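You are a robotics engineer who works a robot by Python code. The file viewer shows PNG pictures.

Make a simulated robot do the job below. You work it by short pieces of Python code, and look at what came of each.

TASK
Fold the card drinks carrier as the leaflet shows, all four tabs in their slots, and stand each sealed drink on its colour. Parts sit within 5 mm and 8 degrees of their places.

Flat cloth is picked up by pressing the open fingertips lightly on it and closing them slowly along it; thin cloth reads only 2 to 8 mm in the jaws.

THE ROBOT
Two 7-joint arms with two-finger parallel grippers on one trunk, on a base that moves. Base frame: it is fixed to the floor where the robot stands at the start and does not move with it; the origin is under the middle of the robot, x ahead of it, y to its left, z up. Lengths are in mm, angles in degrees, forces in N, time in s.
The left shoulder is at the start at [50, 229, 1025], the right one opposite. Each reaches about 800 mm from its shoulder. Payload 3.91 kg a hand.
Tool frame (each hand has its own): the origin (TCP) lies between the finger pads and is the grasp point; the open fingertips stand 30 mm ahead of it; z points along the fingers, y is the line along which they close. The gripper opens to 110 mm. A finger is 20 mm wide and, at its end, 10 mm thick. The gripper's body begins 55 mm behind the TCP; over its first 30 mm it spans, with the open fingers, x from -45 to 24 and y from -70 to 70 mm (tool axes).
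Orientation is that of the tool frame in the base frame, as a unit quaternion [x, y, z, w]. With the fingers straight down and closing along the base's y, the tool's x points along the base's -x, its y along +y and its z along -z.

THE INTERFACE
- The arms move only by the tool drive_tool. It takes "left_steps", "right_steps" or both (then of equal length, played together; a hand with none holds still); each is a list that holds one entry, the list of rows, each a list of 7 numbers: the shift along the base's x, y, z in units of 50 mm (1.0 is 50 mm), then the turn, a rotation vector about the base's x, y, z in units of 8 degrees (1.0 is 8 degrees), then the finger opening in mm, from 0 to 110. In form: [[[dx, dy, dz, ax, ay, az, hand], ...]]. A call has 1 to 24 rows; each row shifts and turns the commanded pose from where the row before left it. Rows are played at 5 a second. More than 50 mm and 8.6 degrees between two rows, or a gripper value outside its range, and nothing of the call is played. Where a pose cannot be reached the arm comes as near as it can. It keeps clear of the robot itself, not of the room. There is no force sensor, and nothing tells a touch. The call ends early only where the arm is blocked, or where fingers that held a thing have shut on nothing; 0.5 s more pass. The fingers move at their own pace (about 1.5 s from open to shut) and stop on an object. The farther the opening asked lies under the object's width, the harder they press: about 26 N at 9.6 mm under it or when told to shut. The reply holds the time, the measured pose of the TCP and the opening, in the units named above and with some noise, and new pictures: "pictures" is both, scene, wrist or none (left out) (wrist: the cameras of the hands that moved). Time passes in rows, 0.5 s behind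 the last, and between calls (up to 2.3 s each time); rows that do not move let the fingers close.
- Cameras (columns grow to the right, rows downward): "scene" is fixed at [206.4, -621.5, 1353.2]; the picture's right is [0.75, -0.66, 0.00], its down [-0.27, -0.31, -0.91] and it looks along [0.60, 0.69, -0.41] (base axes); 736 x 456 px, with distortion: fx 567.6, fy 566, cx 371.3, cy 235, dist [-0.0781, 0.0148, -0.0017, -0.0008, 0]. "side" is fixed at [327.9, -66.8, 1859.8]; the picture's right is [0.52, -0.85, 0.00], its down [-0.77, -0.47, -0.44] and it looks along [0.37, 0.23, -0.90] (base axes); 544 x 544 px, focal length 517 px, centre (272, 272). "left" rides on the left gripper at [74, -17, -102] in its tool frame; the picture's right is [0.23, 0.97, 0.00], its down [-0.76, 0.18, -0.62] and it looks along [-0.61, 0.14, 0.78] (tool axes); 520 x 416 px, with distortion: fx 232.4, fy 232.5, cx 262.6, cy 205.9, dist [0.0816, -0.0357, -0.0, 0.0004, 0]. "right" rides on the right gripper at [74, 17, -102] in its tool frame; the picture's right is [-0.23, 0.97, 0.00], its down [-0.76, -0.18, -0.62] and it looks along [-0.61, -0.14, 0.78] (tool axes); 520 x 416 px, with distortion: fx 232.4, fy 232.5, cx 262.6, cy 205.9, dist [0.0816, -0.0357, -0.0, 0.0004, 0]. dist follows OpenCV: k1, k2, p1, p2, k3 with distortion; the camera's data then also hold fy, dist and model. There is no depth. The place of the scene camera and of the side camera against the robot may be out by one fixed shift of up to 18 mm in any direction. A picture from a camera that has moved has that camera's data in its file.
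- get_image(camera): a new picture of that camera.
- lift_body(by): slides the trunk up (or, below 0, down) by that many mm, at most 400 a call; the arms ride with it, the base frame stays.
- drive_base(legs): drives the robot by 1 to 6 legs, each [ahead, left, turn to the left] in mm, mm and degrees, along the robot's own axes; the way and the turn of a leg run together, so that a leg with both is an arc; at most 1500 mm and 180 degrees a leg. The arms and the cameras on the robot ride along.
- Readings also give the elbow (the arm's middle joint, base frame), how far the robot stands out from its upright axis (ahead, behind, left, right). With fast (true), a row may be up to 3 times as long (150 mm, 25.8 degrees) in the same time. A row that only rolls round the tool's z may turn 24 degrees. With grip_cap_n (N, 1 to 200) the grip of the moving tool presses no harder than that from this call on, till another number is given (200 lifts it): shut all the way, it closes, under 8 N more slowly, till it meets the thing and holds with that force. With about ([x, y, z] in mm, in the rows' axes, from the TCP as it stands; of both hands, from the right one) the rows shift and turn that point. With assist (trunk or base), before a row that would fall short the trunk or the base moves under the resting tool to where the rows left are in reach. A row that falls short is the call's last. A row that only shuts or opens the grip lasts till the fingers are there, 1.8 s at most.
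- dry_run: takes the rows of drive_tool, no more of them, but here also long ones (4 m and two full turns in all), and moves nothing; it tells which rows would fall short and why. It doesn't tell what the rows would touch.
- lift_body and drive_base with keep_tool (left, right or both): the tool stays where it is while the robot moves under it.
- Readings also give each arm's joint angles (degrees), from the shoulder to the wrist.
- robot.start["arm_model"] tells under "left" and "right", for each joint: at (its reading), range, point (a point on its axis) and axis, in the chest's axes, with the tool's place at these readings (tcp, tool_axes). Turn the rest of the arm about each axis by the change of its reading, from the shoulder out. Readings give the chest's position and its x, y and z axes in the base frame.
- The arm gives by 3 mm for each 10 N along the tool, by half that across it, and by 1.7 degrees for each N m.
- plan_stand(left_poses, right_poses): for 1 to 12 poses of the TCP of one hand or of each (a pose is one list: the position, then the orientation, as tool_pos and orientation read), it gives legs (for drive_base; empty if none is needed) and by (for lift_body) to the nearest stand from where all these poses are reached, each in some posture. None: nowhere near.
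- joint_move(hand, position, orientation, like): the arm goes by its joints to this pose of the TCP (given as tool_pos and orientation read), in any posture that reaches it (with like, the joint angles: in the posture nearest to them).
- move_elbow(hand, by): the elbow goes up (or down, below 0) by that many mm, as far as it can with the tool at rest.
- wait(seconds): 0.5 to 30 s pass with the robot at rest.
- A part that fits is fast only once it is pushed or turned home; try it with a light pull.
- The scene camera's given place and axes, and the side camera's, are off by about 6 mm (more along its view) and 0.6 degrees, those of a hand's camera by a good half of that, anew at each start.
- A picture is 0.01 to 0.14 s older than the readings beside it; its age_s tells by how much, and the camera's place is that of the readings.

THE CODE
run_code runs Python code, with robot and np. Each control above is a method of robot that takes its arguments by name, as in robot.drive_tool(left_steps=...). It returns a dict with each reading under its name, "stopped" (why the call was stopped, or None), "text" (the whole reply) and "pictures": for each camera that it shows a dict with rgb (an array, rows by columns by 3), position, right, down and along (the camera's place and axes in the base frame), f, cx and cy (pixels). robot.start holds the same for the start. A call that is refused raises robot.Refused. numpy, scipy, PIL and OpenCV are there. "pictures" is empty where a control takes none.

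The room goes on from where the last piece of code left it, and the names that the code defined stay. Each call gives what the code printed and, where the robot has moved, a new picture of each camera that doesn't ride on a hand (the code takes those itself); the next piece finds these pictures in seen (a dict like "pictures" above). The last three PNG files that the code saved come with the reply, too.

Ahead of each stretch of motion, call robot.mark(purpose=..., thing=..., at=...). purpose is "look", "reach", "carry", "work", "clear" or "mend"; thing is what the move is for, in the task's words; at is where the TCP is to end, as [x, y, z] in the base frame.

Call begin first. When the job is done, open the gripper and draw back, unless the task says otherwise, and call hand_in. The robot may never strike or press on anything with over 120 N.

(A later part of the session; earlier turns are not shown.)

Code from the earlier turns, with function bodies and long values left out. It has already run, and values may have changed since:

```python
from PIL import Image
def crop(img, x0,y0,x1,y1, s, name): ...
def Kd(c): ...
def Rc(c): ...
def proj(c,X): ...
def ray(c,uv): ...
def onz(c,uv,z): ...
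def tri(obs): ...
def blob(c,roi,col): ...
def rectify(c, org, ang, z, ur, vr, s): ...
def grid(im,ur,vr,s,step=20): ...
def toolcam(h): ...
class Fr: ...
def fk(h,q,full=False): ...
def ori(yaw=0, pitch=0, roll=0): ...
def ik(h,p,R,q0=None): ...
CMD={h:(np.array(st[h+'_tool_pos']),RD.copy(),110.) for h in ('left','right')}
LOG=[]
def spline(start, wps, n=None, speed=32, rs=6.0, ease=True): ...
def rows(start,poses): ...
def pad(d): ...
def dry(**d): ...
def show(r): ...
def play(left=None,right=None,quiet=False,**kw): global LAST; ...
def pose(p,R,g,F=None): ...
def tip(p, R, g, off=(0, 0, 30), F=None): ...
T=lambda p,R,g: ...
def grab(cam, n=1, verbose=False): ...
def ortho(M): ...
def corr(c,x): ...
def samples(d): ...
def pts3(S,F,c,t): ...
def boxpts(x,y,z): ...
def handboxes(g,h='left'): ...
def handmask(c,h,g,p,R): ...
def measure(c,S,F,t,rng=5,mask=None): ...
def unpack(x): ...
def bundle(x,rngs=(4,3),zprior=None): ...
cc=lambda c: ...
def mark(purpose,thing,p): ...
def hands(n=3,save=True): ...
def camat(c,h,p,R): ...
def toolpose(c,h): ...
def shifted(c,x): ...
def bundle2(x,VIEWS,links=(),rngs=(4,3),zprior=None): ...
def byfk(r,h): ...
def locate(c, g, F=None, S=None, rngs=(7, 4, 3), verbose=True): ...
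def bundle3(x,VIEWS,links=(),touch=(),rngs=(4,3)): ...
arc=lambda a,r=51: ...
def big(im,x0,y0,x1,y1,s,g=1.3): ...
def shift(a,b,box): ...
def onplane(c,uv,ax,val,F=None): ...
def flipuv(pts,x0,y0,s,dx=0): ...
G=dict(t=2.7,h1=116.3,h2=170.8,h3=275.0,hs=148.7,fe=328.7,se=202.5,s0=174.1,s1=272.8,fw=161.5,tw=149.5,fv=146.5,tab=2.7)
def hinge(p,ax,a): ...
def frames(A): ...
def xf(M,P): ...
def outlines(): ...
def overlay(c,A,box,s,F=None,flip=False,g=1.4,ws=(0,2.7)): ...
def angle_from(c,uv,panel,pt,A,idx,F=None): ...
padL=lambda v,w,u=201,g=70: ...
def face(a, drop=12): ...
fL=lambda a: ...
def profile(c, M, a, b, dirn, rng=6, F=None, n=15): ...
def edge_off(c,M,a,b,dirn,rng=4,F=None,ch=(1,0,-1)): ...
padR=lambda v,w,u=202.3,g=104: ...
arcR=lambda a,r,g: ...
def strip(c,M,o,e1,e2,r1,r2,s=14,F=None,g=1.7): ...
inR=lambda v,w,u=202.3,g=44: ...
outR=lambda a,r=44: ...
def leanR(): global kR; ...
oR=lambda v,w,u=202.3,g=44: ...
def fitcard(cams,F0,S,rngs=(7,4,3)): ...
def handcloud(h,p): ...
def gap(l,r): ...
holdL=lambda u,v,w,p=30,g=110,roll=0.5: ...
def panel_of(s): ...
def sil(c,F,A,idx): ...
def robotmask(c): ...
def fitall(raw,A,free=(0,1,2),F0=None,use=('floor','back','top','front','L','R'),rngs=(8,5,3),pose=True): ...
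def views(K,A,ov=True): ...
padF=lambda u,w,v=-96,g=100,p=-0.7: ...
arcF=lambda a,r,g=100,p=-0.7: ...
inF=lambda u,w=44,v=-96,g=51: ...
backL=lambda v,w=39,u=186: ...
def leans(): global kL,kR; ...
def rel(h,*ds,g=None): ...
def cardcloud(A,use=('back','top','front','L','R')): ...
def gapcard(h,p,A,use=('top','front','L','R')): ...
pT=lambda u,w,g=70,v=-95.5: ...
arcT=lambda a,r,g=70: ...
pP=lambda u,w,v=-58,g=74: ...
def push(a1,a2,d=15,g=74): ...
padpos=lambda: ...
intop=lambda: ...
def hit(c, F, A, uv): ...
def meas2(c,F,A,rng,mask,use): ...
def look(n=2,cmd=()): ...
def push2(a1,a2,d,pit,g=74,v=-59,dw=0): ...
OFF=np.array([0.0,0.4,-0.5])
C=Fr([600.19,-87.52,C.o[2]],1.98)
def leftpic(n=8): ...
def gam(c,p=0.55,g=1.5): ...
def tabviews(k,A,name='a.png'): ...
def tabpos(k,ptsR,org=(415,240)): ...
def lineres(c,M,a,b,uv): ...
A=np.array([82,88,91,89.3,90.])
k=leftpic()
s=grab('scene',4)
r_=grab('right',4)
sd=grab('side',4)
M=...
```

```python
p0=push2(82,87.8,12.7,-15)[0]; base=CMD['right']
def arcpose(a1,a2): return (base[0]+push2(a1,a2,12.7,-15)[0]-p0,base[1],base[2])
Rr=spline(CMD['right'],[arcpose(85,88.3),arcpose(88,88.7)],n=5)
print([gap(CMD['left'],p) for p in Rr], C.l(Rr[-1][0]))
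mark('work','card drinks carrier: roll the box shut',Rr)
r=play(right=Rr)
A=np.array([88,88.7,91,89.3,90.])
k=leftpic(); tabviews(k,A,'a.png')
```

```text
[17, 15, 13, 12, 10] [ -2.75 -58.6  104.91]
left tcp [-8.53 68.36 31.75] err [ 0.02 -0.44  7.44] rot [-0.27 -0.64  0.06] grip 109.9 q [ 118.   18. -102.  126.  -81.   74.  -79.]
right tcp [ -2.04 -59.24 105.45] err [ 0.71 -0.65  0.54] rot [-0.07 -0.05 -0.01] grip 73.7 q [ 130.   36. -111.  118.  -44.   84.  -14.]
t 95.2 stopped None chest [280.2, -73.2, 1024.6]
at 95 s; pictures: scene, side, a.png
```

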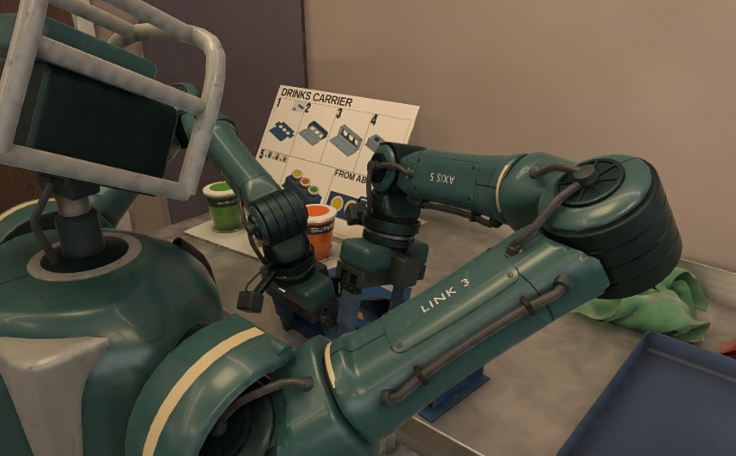

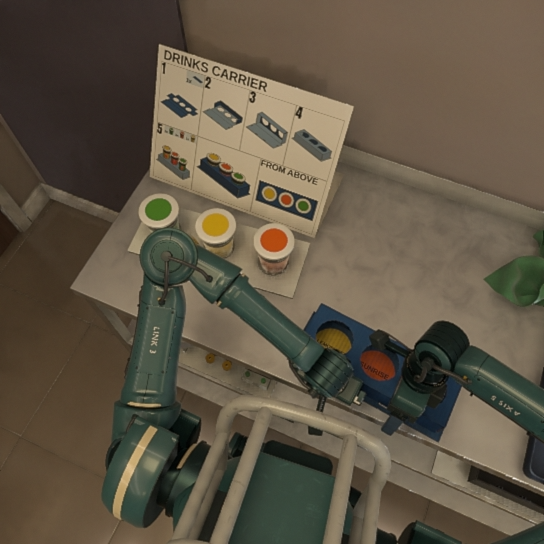

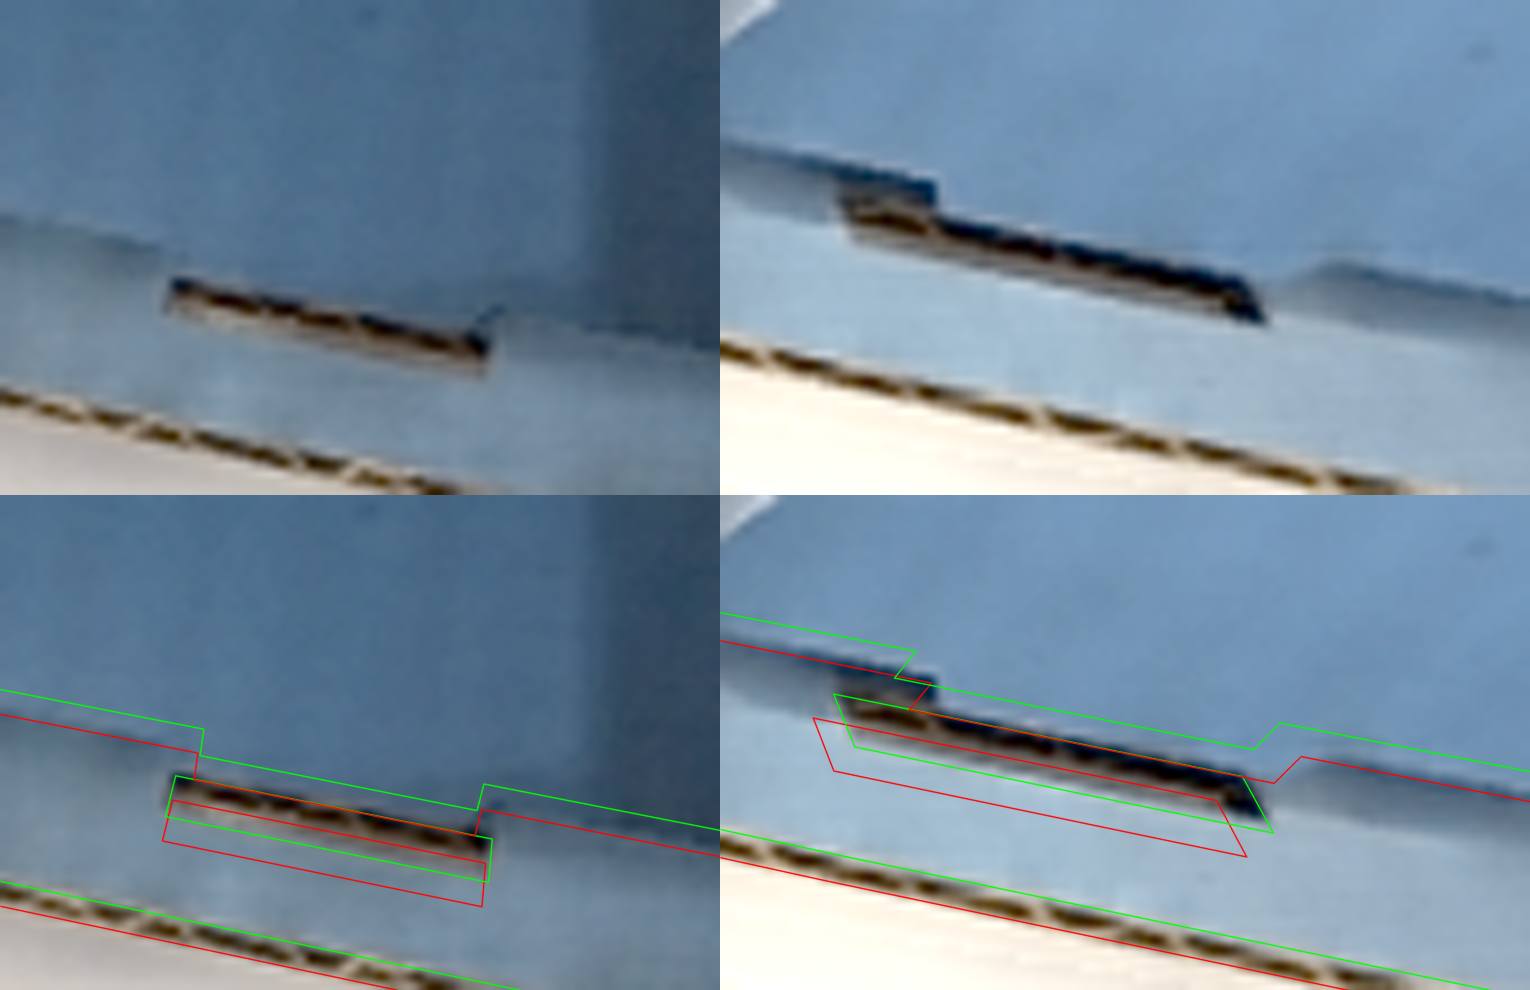

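```python
print(tabpos(k,[(936,181),(1325,259)]))
s=cc(grab('scene',10)); sd=cc(grab('side',10)); r_=grab('right',8)
print(proj(s,C.w([[64,-149.5,3]])),proj(sd,C.w([[64,149.5,3],[64,-149.5,3]])))
b=(410,365,500,430)
Image.fromarray(np.hstack([big(gam(s)['rgb'],*b,9,1.6),overlay(gam(s),A,b,9,g=1.6)])).save('a.png')
Image.fromarray(big(gam(r_)['rgb'][::-1,::-1],60,170,220,290,8,1.6)).save('b.png')
```

```text
outer edge u,w,halfwidth [ 9.83 10.19 10.75] [ 0.01 -0.04 -0.01  0.04] radius from the rear crease 107.03593015043462
[ 9.83 10.19 10.75]
[[457.39 392.43]] [[306.4  334.64]
 [444.87 408.28]]
at 95 s; pictures: a.png, b.png
```

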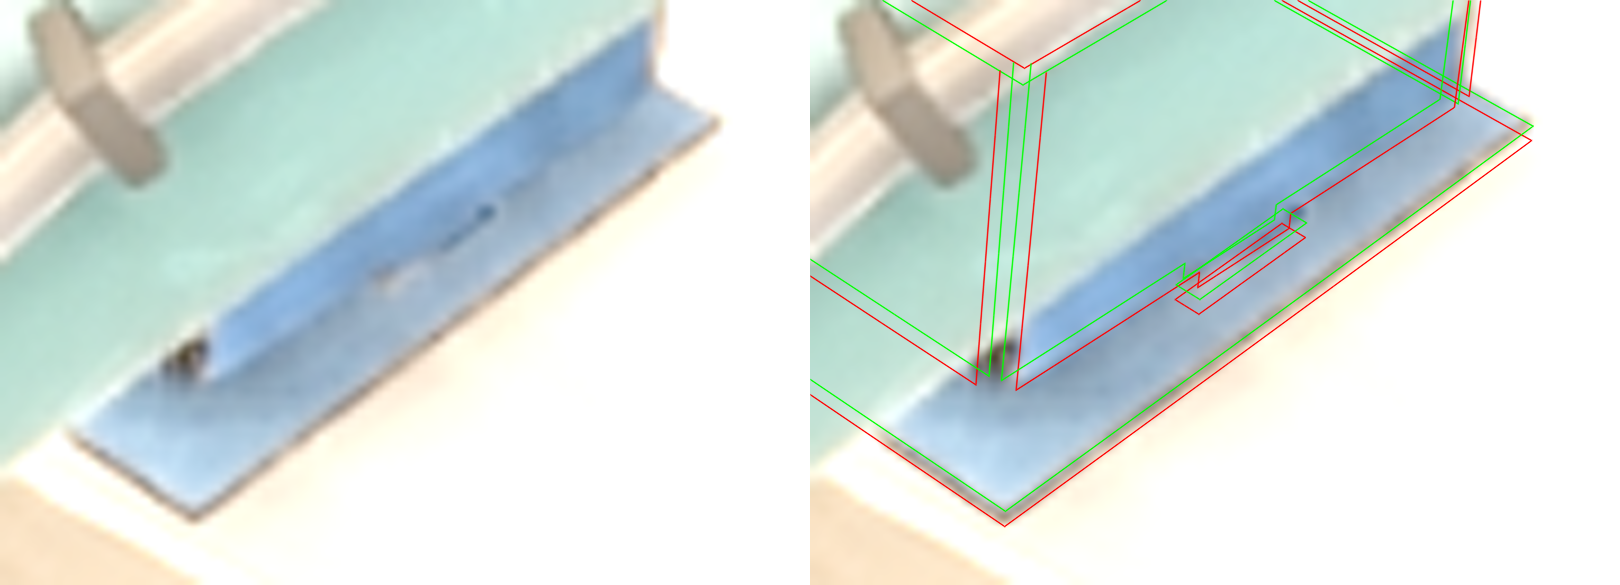

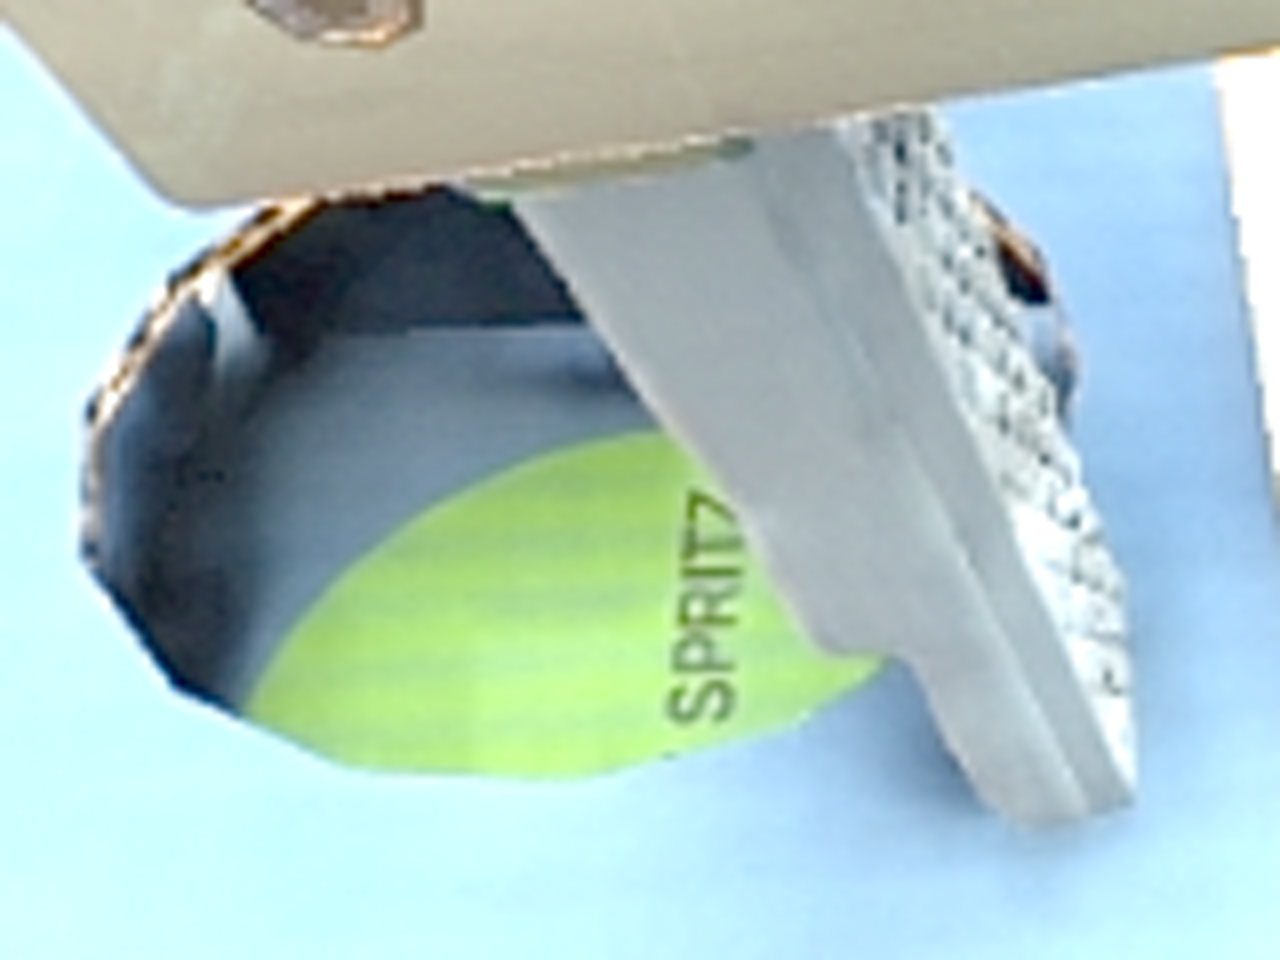

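```python
p0=push2(88.1,88.0,12.7,-15)[0]; base=CMD['right']
Rr=spline(CMD['right'],[arcpose(89.8,88.7),arcpose(91.1,89.3)],n=5)
print([gap(CMD['left'],p) for p in Rr], C.l(Rr[-1][0]))
mark('work','card drinks carrier: press the tabs into their slots',Rr)
r=play(right=Rr)
A=np.array([91,89,91,89.3,90.])
k=leftpic(); tabviews(k,A,'a.png')
s=cc(grab('scene',10))
b=(410,365,500,430)
Image.fromarray(np.hstack([big(gam(s)['rgb'],*b,9,1.2),overlay(gam(s),A,b,9,g=1.2)])).save('b.png')
```

```text
[9, 8, 7, 7, 7] [ -6.08 -58.6   98.76]
left tcp [-8.53 68.36 31.75] err [ 0.02 -0.44  7.44] rot [-0.27 -0.64  0.06] grip 109.9 q [ 118.   18. -102.  126.  -81.   74.  -79.]
right tcp [ -3.62 -61.49  99.75] err [ 2.46 -2.89  0.99] rot [-0.05 -0.37  0.15] grip 73.8 q [ 130.   36. -111.  119.  -45.   83.  -14.]
t 96.4 stopped None chest [280.1, -73.2, 1024.7]
at 96 s; pictures: scene, side, a.png, b.png
```

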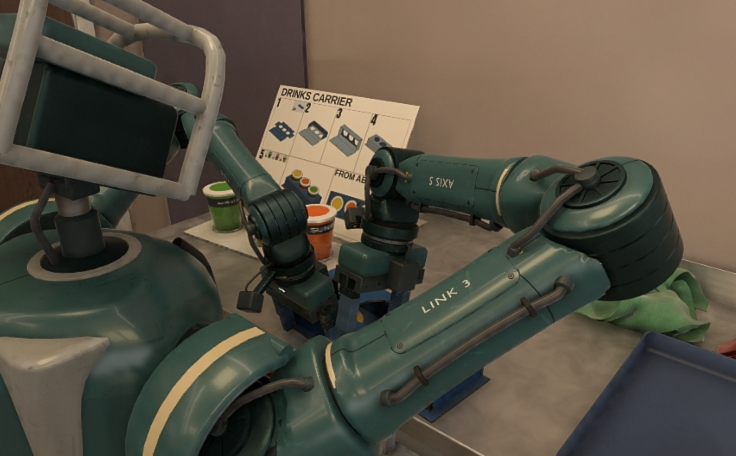

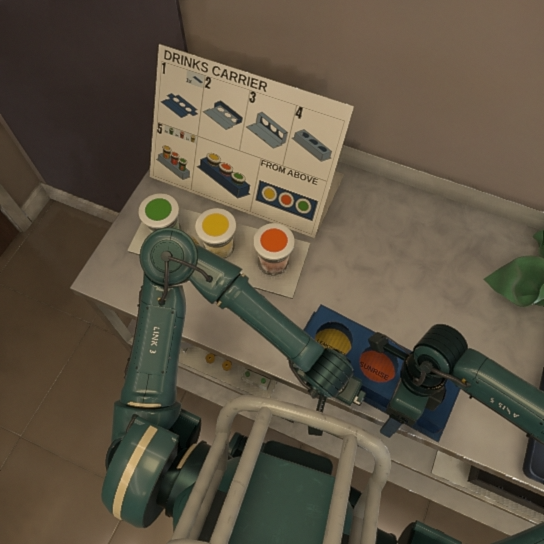

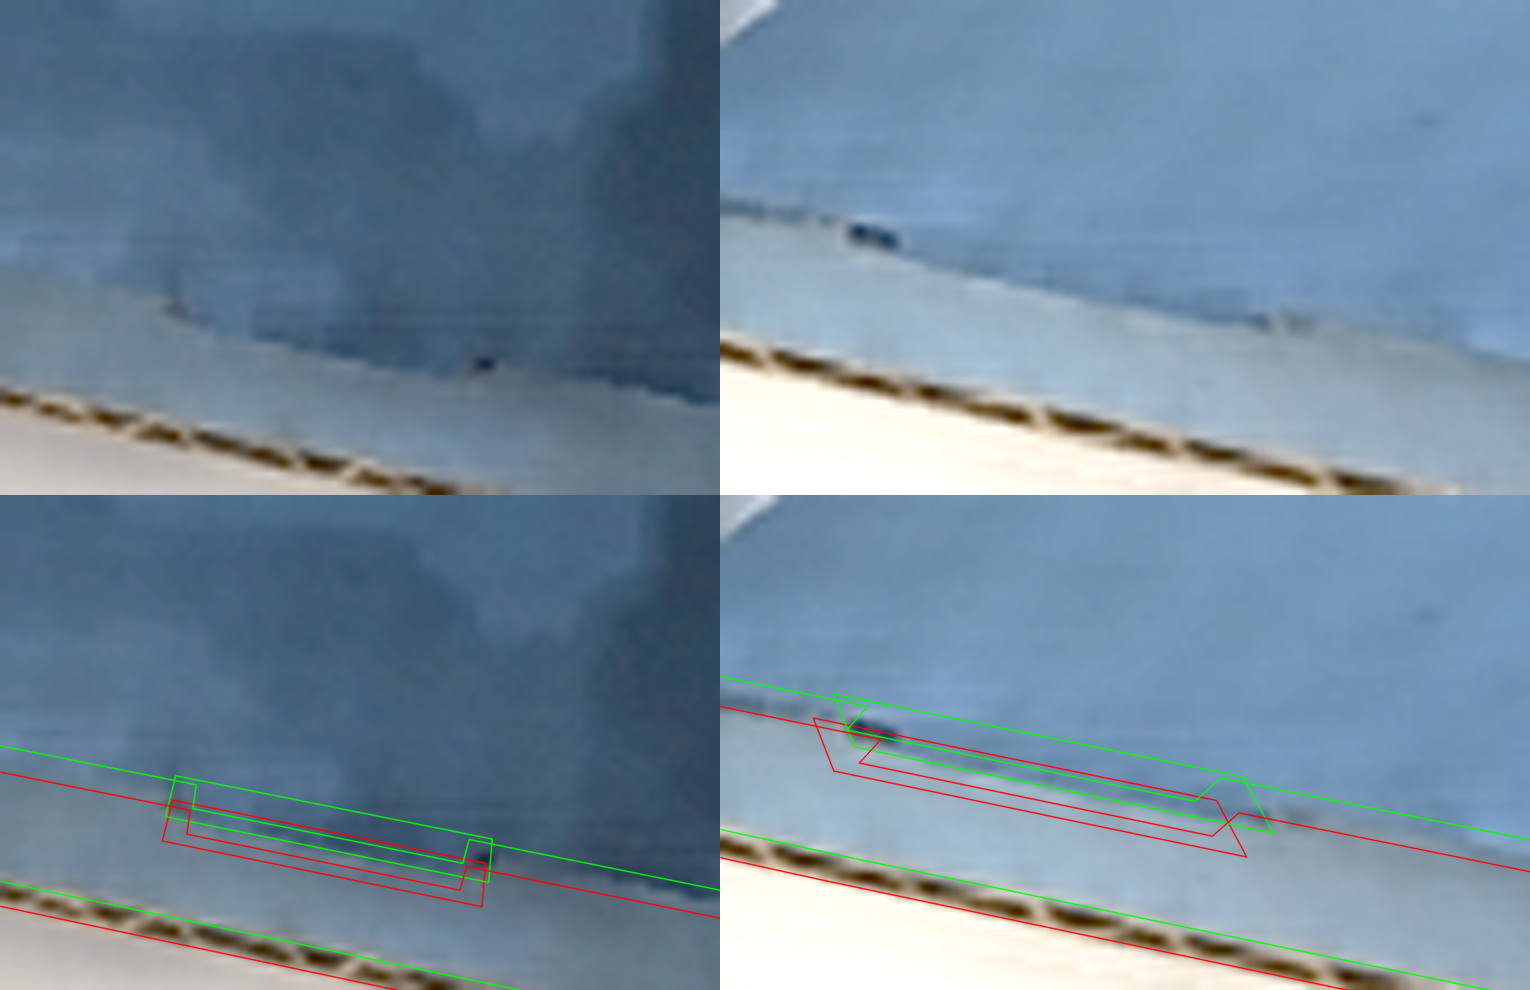

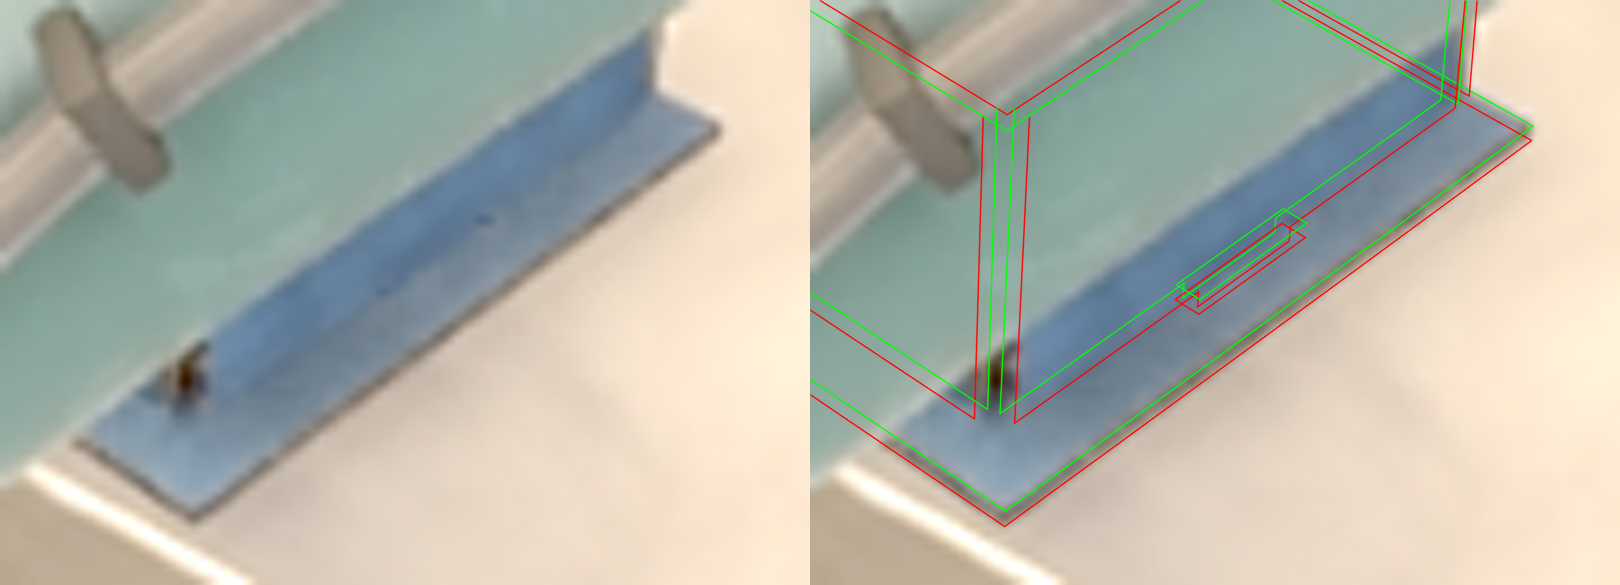

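```python
Rr=rel('right',(0.1,0,-1.5),(0.2,0,-3.5),(0.3,0,-5.2),(0.3,0,-6))
print([gap(CMD['left'],p) for p in Rr], C.l(Rr[-1][0]))
mark('work','card drinks carrier: press the tabs home',Rr)
r=play(right=Rr)
k=leftpic(); tabviews(k,A,'a.png'); kpress=k
s=cc(grab('scene',10))
b=(410,365,500,430)
Image.fromarray(np.hstack([big(gam(s)['rgb'],*b,9,1.2),overlay(gam(s),A,b,9,g=1.2)])).save('b.png')
```

```text
[6, 6, 6, 6] [ -5.78 -58.6   92.76]
left tcp [-8.53 68.36 31.75] err [ 0.02 -0.44  7.44] rot [-0.29 -1.09  0.17] grip 109.9 q [ 118.   18. -103.  126.  -81.   74.  -79.]
right tcp [ -4.48 -60.46  99.45] err [ 1.3  -1.86  6.69] rot [-0.26 -1.18 -0.07] grip 73.3 q [ 130.   36. -111.  119.  -46.   82.  -13.]
t 97.4 stopped None chest [280.1, -75.0, 1025.1]
at 97 s; pictures: scene, side, a.png, b.png
```

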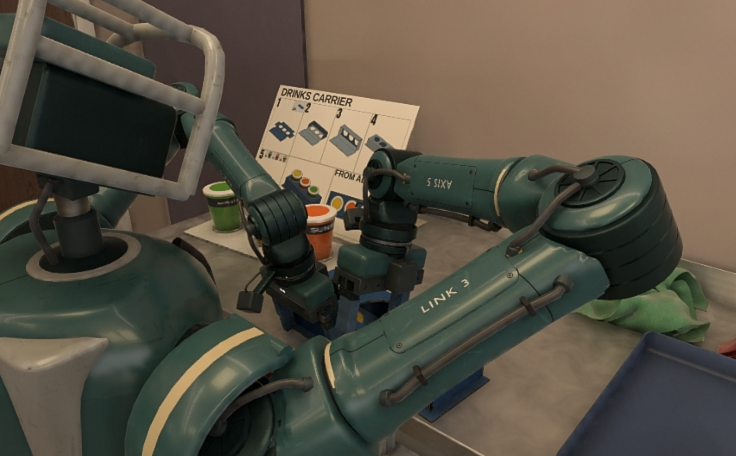

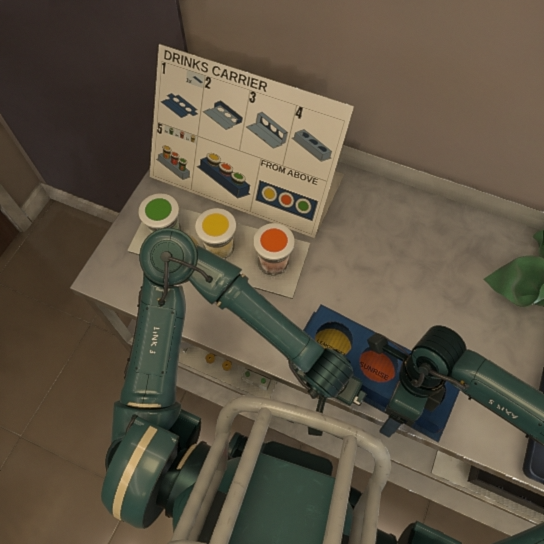

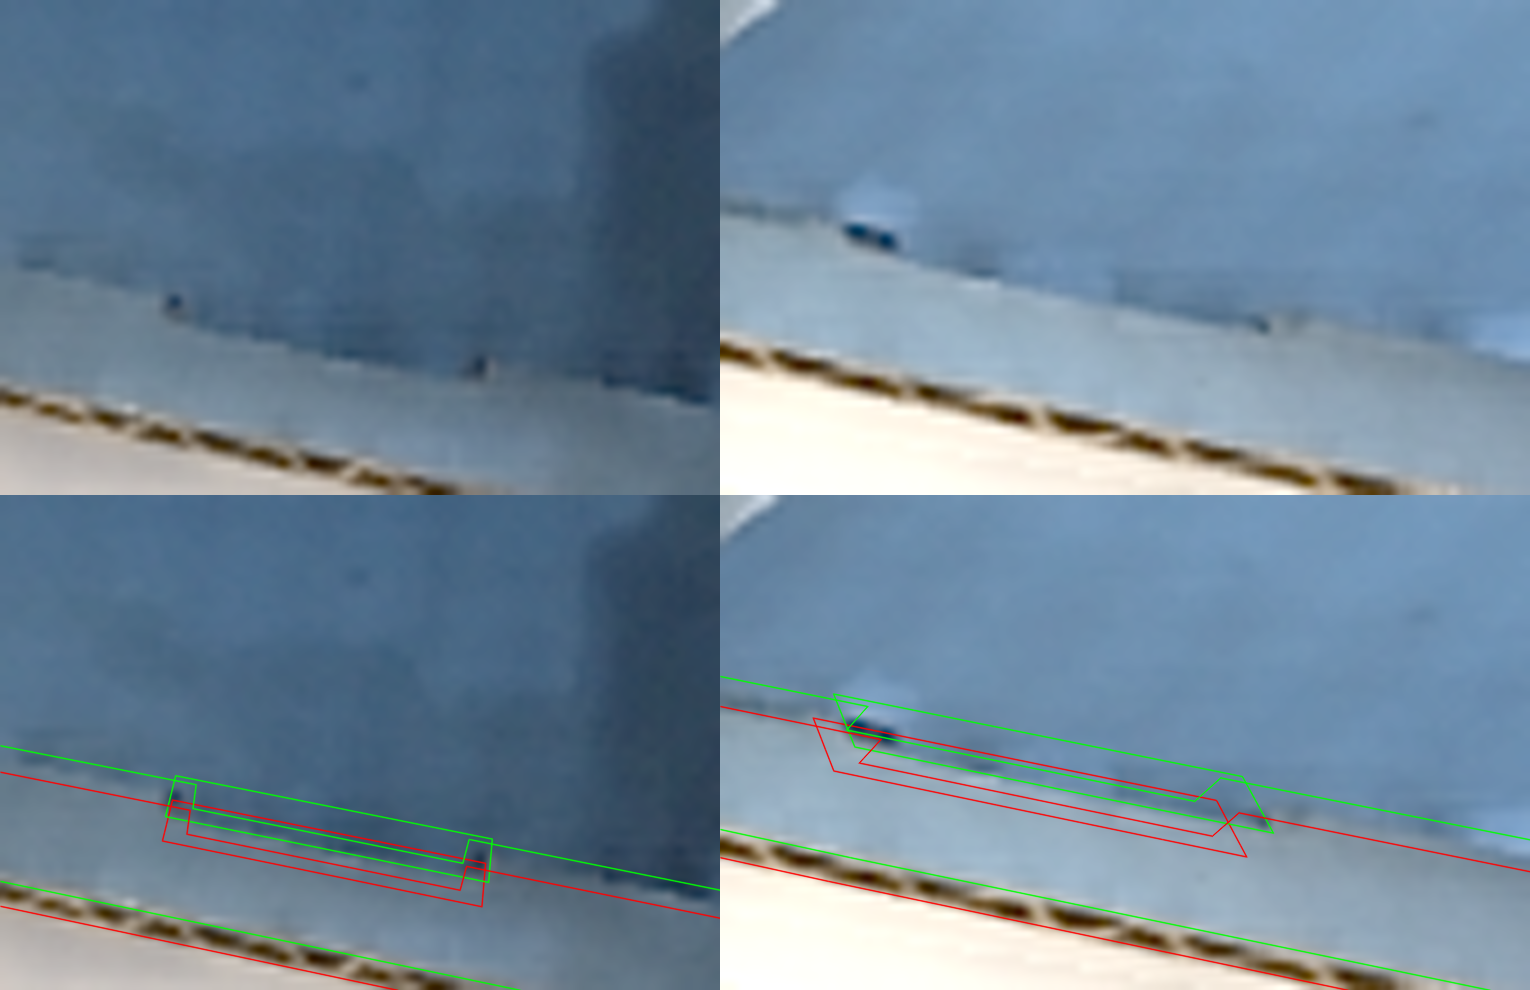

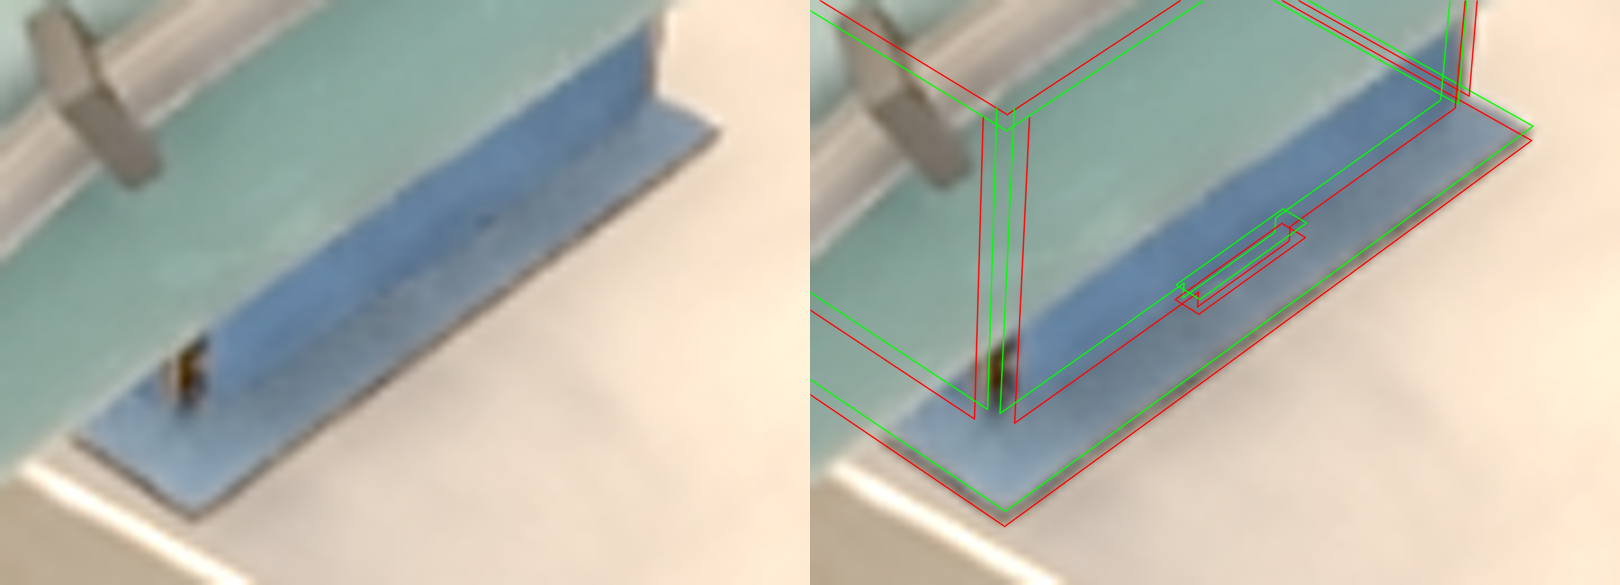

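```python
print(tabpos(k,[(895,232),(1280,312)]))
Rr=rel('right',(0,0,2),(0.1,0,5),(0.5,0,8),(1.0,0,10))
mark('clear','card drinks carrier: ease off to check that the tabs hold',Rr)
r=play(right=Rr)
k=leftpic(); tabviews(k,A,'a.png')
s=cc(grab('scene',10))
b=(410,365,500,430)
Image.fromarray(np.hstack([big(gam(s)['rgb'],*b,9,1.2),overlay(gam(s),A,b,9,g=1.2)])).save('b.png')
```

```text
outer edge u,w,halfwidth [ 9.36  5.29 10.89] [ 0.02 -0.09 -0.02  0.09] radius from the rear crease 107.20779323521654
[ 9.36  5.29 10.89]
left tcp [-8.53 68.36 31.75] err [ 0.02 -0.44  7.44] rot [-0.39 -0.75  0.05] grip 109.9 q [ 118.   18. -102.  126.  -81.   74.  -79.]
right tcp [ -6.32 -61.4  102.05] err [-1.54 -2.8  -0.71] rot [-0.15 -0.12 -0.  ] grip 74.4 q [ 130.   36. -111.  119.  -45.   83.  -14.]
t 99.1 stopped None chest [280.5, -72.2, 1024.7]
at 99 s; pictures: scene, side, a.png, b.png
```

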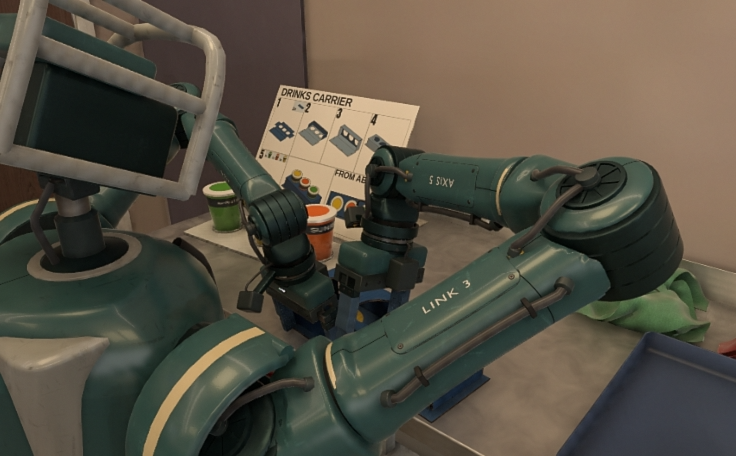

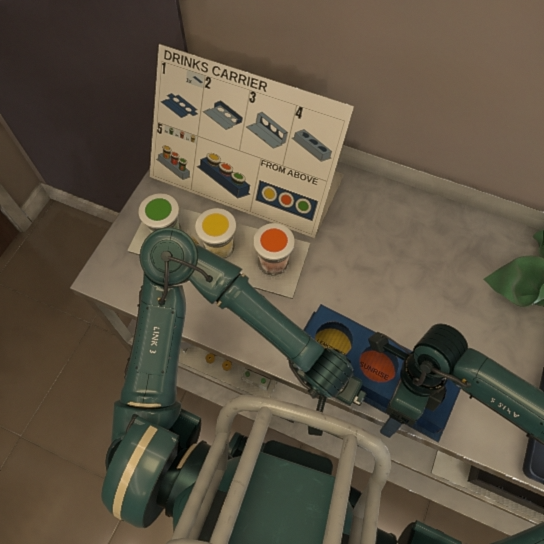

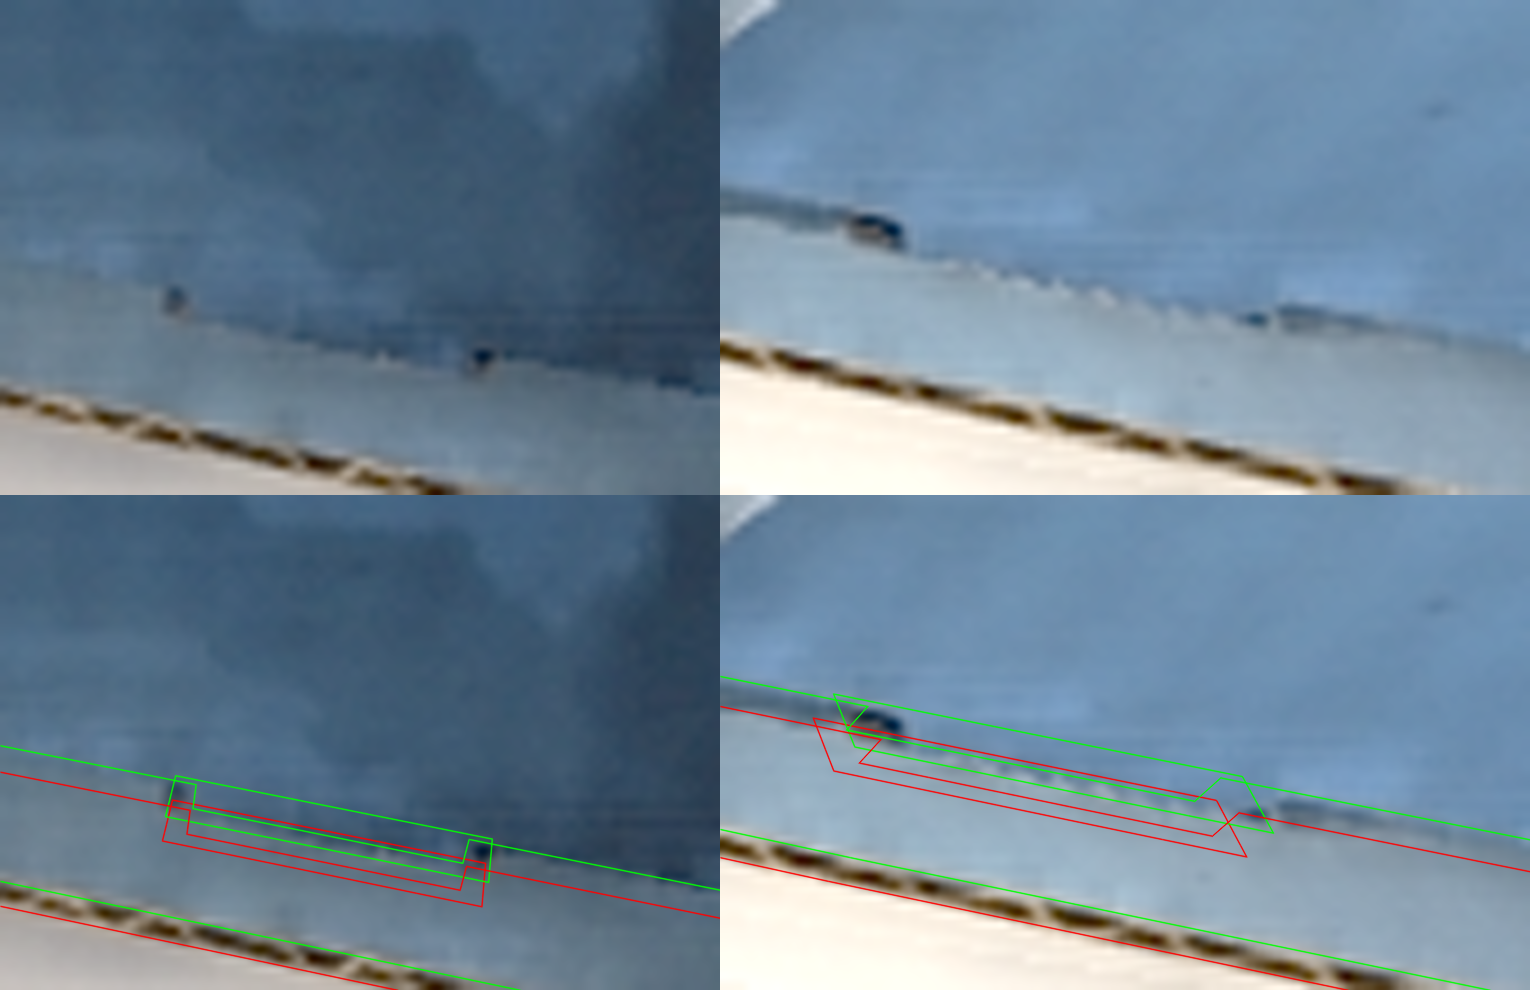

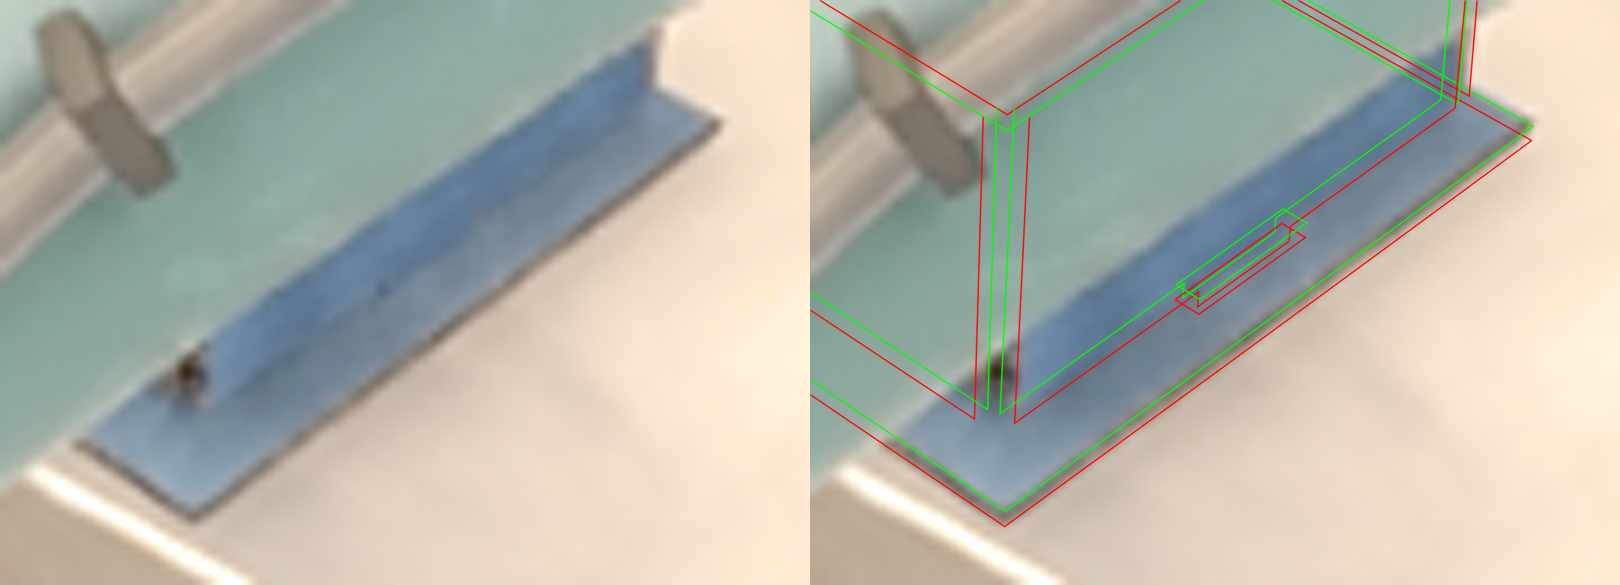

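```python
k=leftpic(16)
def bigtabs(ks,name='a.png'):
    rows_=[]
    for kk in ks:
        im=gam(kk)['rgb'][::-1,::-1]
        rows_.append(np.hstack([big(im,268,222,318,250,16,1.6),big(im,424,256,486,284,16,1.3)]))
    Image.fromarray(np.vstack(rows_)).save(name)
bigtabs([kpress,k])
print(C.l(k['position']))
for u,w in [(9.4,5.4),(10.2,5.4),(10.2,2.8),(11,2.8)]:
    uv=np.array([519,415])-proj(k,C.w([[u,-47.3+10.9,w],[u,-47.3-10.9,w],[u,-47.3+9.9,w-2.7],[u,-47.3-9.9,w-2.7]]))
    print(u,w,np.round((uv+.5-[424,256])*16+[800,0]).tolist())
uv=np.array([519,415])-proj(k,C.w([[9.4,-47.3+11.9,2.7],[9.4,-47.3-11.9,2.7],[13.9,-47.3+11.9,2.7],[13.9,-47.3-11.9,2.7]])); print('slot',np.round((uv+.5-[424,256])*16+[800,0]).tolist())
r_=grab('right',8)
Image.fromarray(big(gam(r_)['rgb'][::-1,::-1],160,230,260,300,10,1.1)).save('b.png')
```

```text
[-99.04  49.86 118.18]
9.4 5.4 [[968.0, 155.0], [1654.0, 295.0], [959.0, 205.0], [1574.0, 332.0]]
10.2 5.4 [[961.0, 138.0], [1643.0, 276.0], [952.0, 188.0], [1564.0, 313.0]]
10.2 2.8 [[923.0, 180.0], [1597.0, 318.0], [915.0, 229.0], [1519.0, 354.0]]
11 2.8 [[916.0, 162.0], [1587.0, 299.0], [908.0, 211.0], [1509.0, 336.0]]
slot [[899.0, 193.0], [1637.0, 345.0], [860.0, 96.0], [1581.0, 242.0]]
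at 99 s; pictures: a.png, b.png
```

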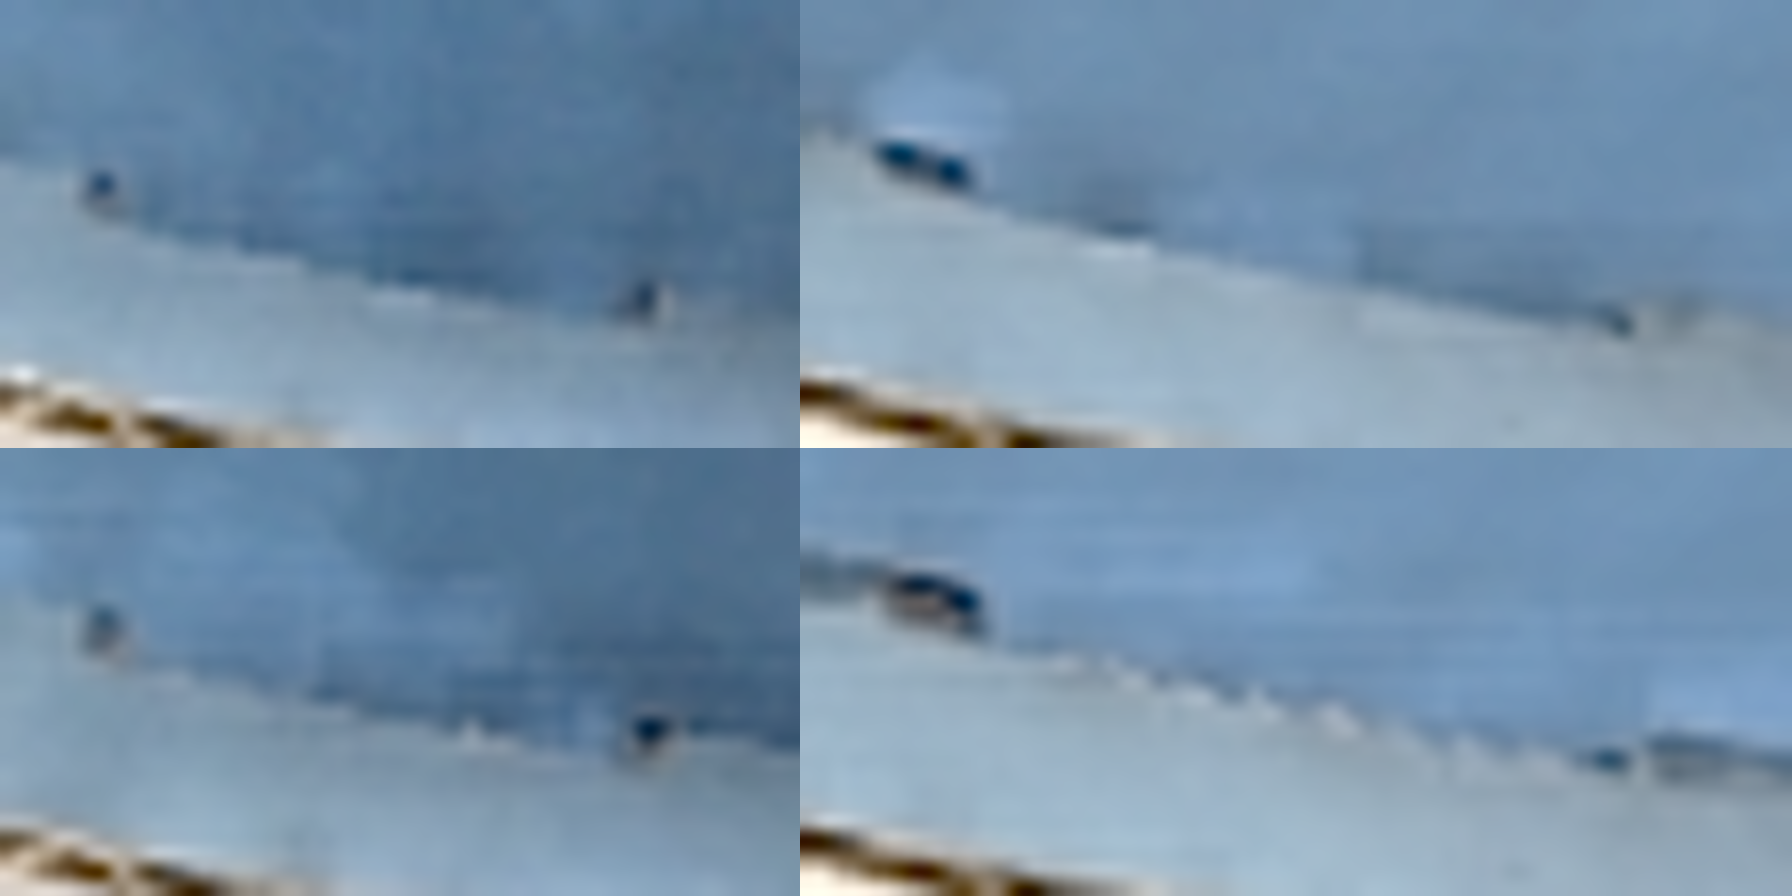

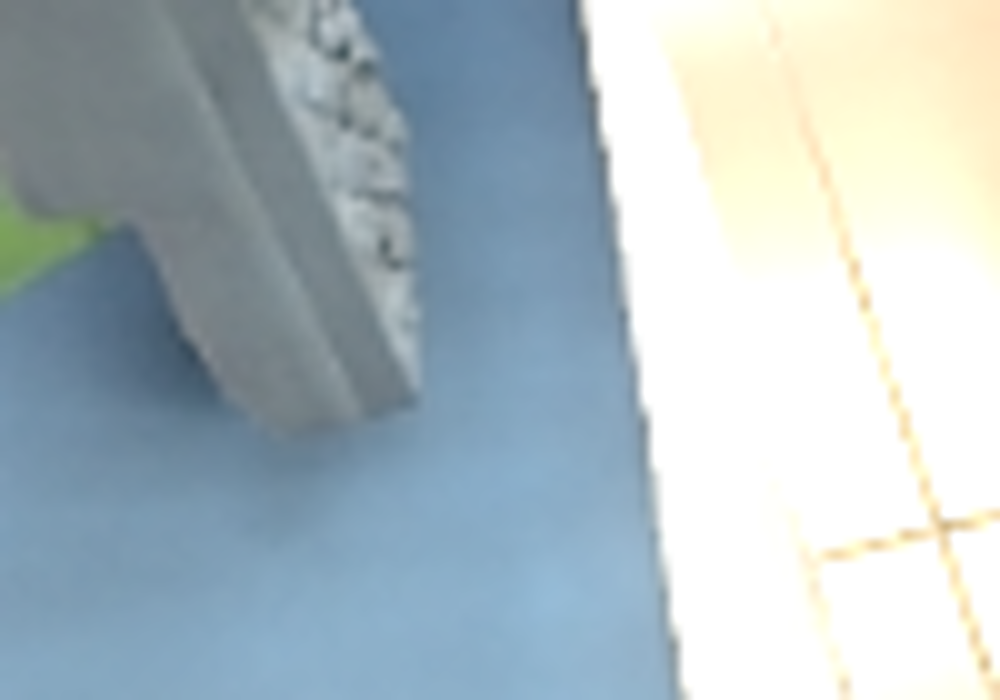

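```python
kprev=k
Rr=rel('right',(0.6,0,0),(0.9,0,-0.4),(0.9,0,-1.2))
mark('work','card drinks carrier: ease the front tabs into their slots',Rr)
r=play(right=Rr)
k=leftpic(12); bigtabs([kprev,k])
```

```text
left tcp [-8.53 68.36 31.75] err [ 0.02 -0.44  7.44] rot [-0.4  -0.86  0.16] grip 109.9 q [ 118.   18. -102.  126.  -81.   74.  -79.]
right tcp [ -4.49 -60.56 101.25] err [-0.61 -1.96 -0.31] rot [-0.17 -0.12 -0.16] grip 73.7 q [ 130.   36. -111.  119.  -45.   83.  -13.]
t 99.8 stopped None chest [280.4, -72.4, 1024.7]
at 100 s; pictures: scene, side, a.png
```

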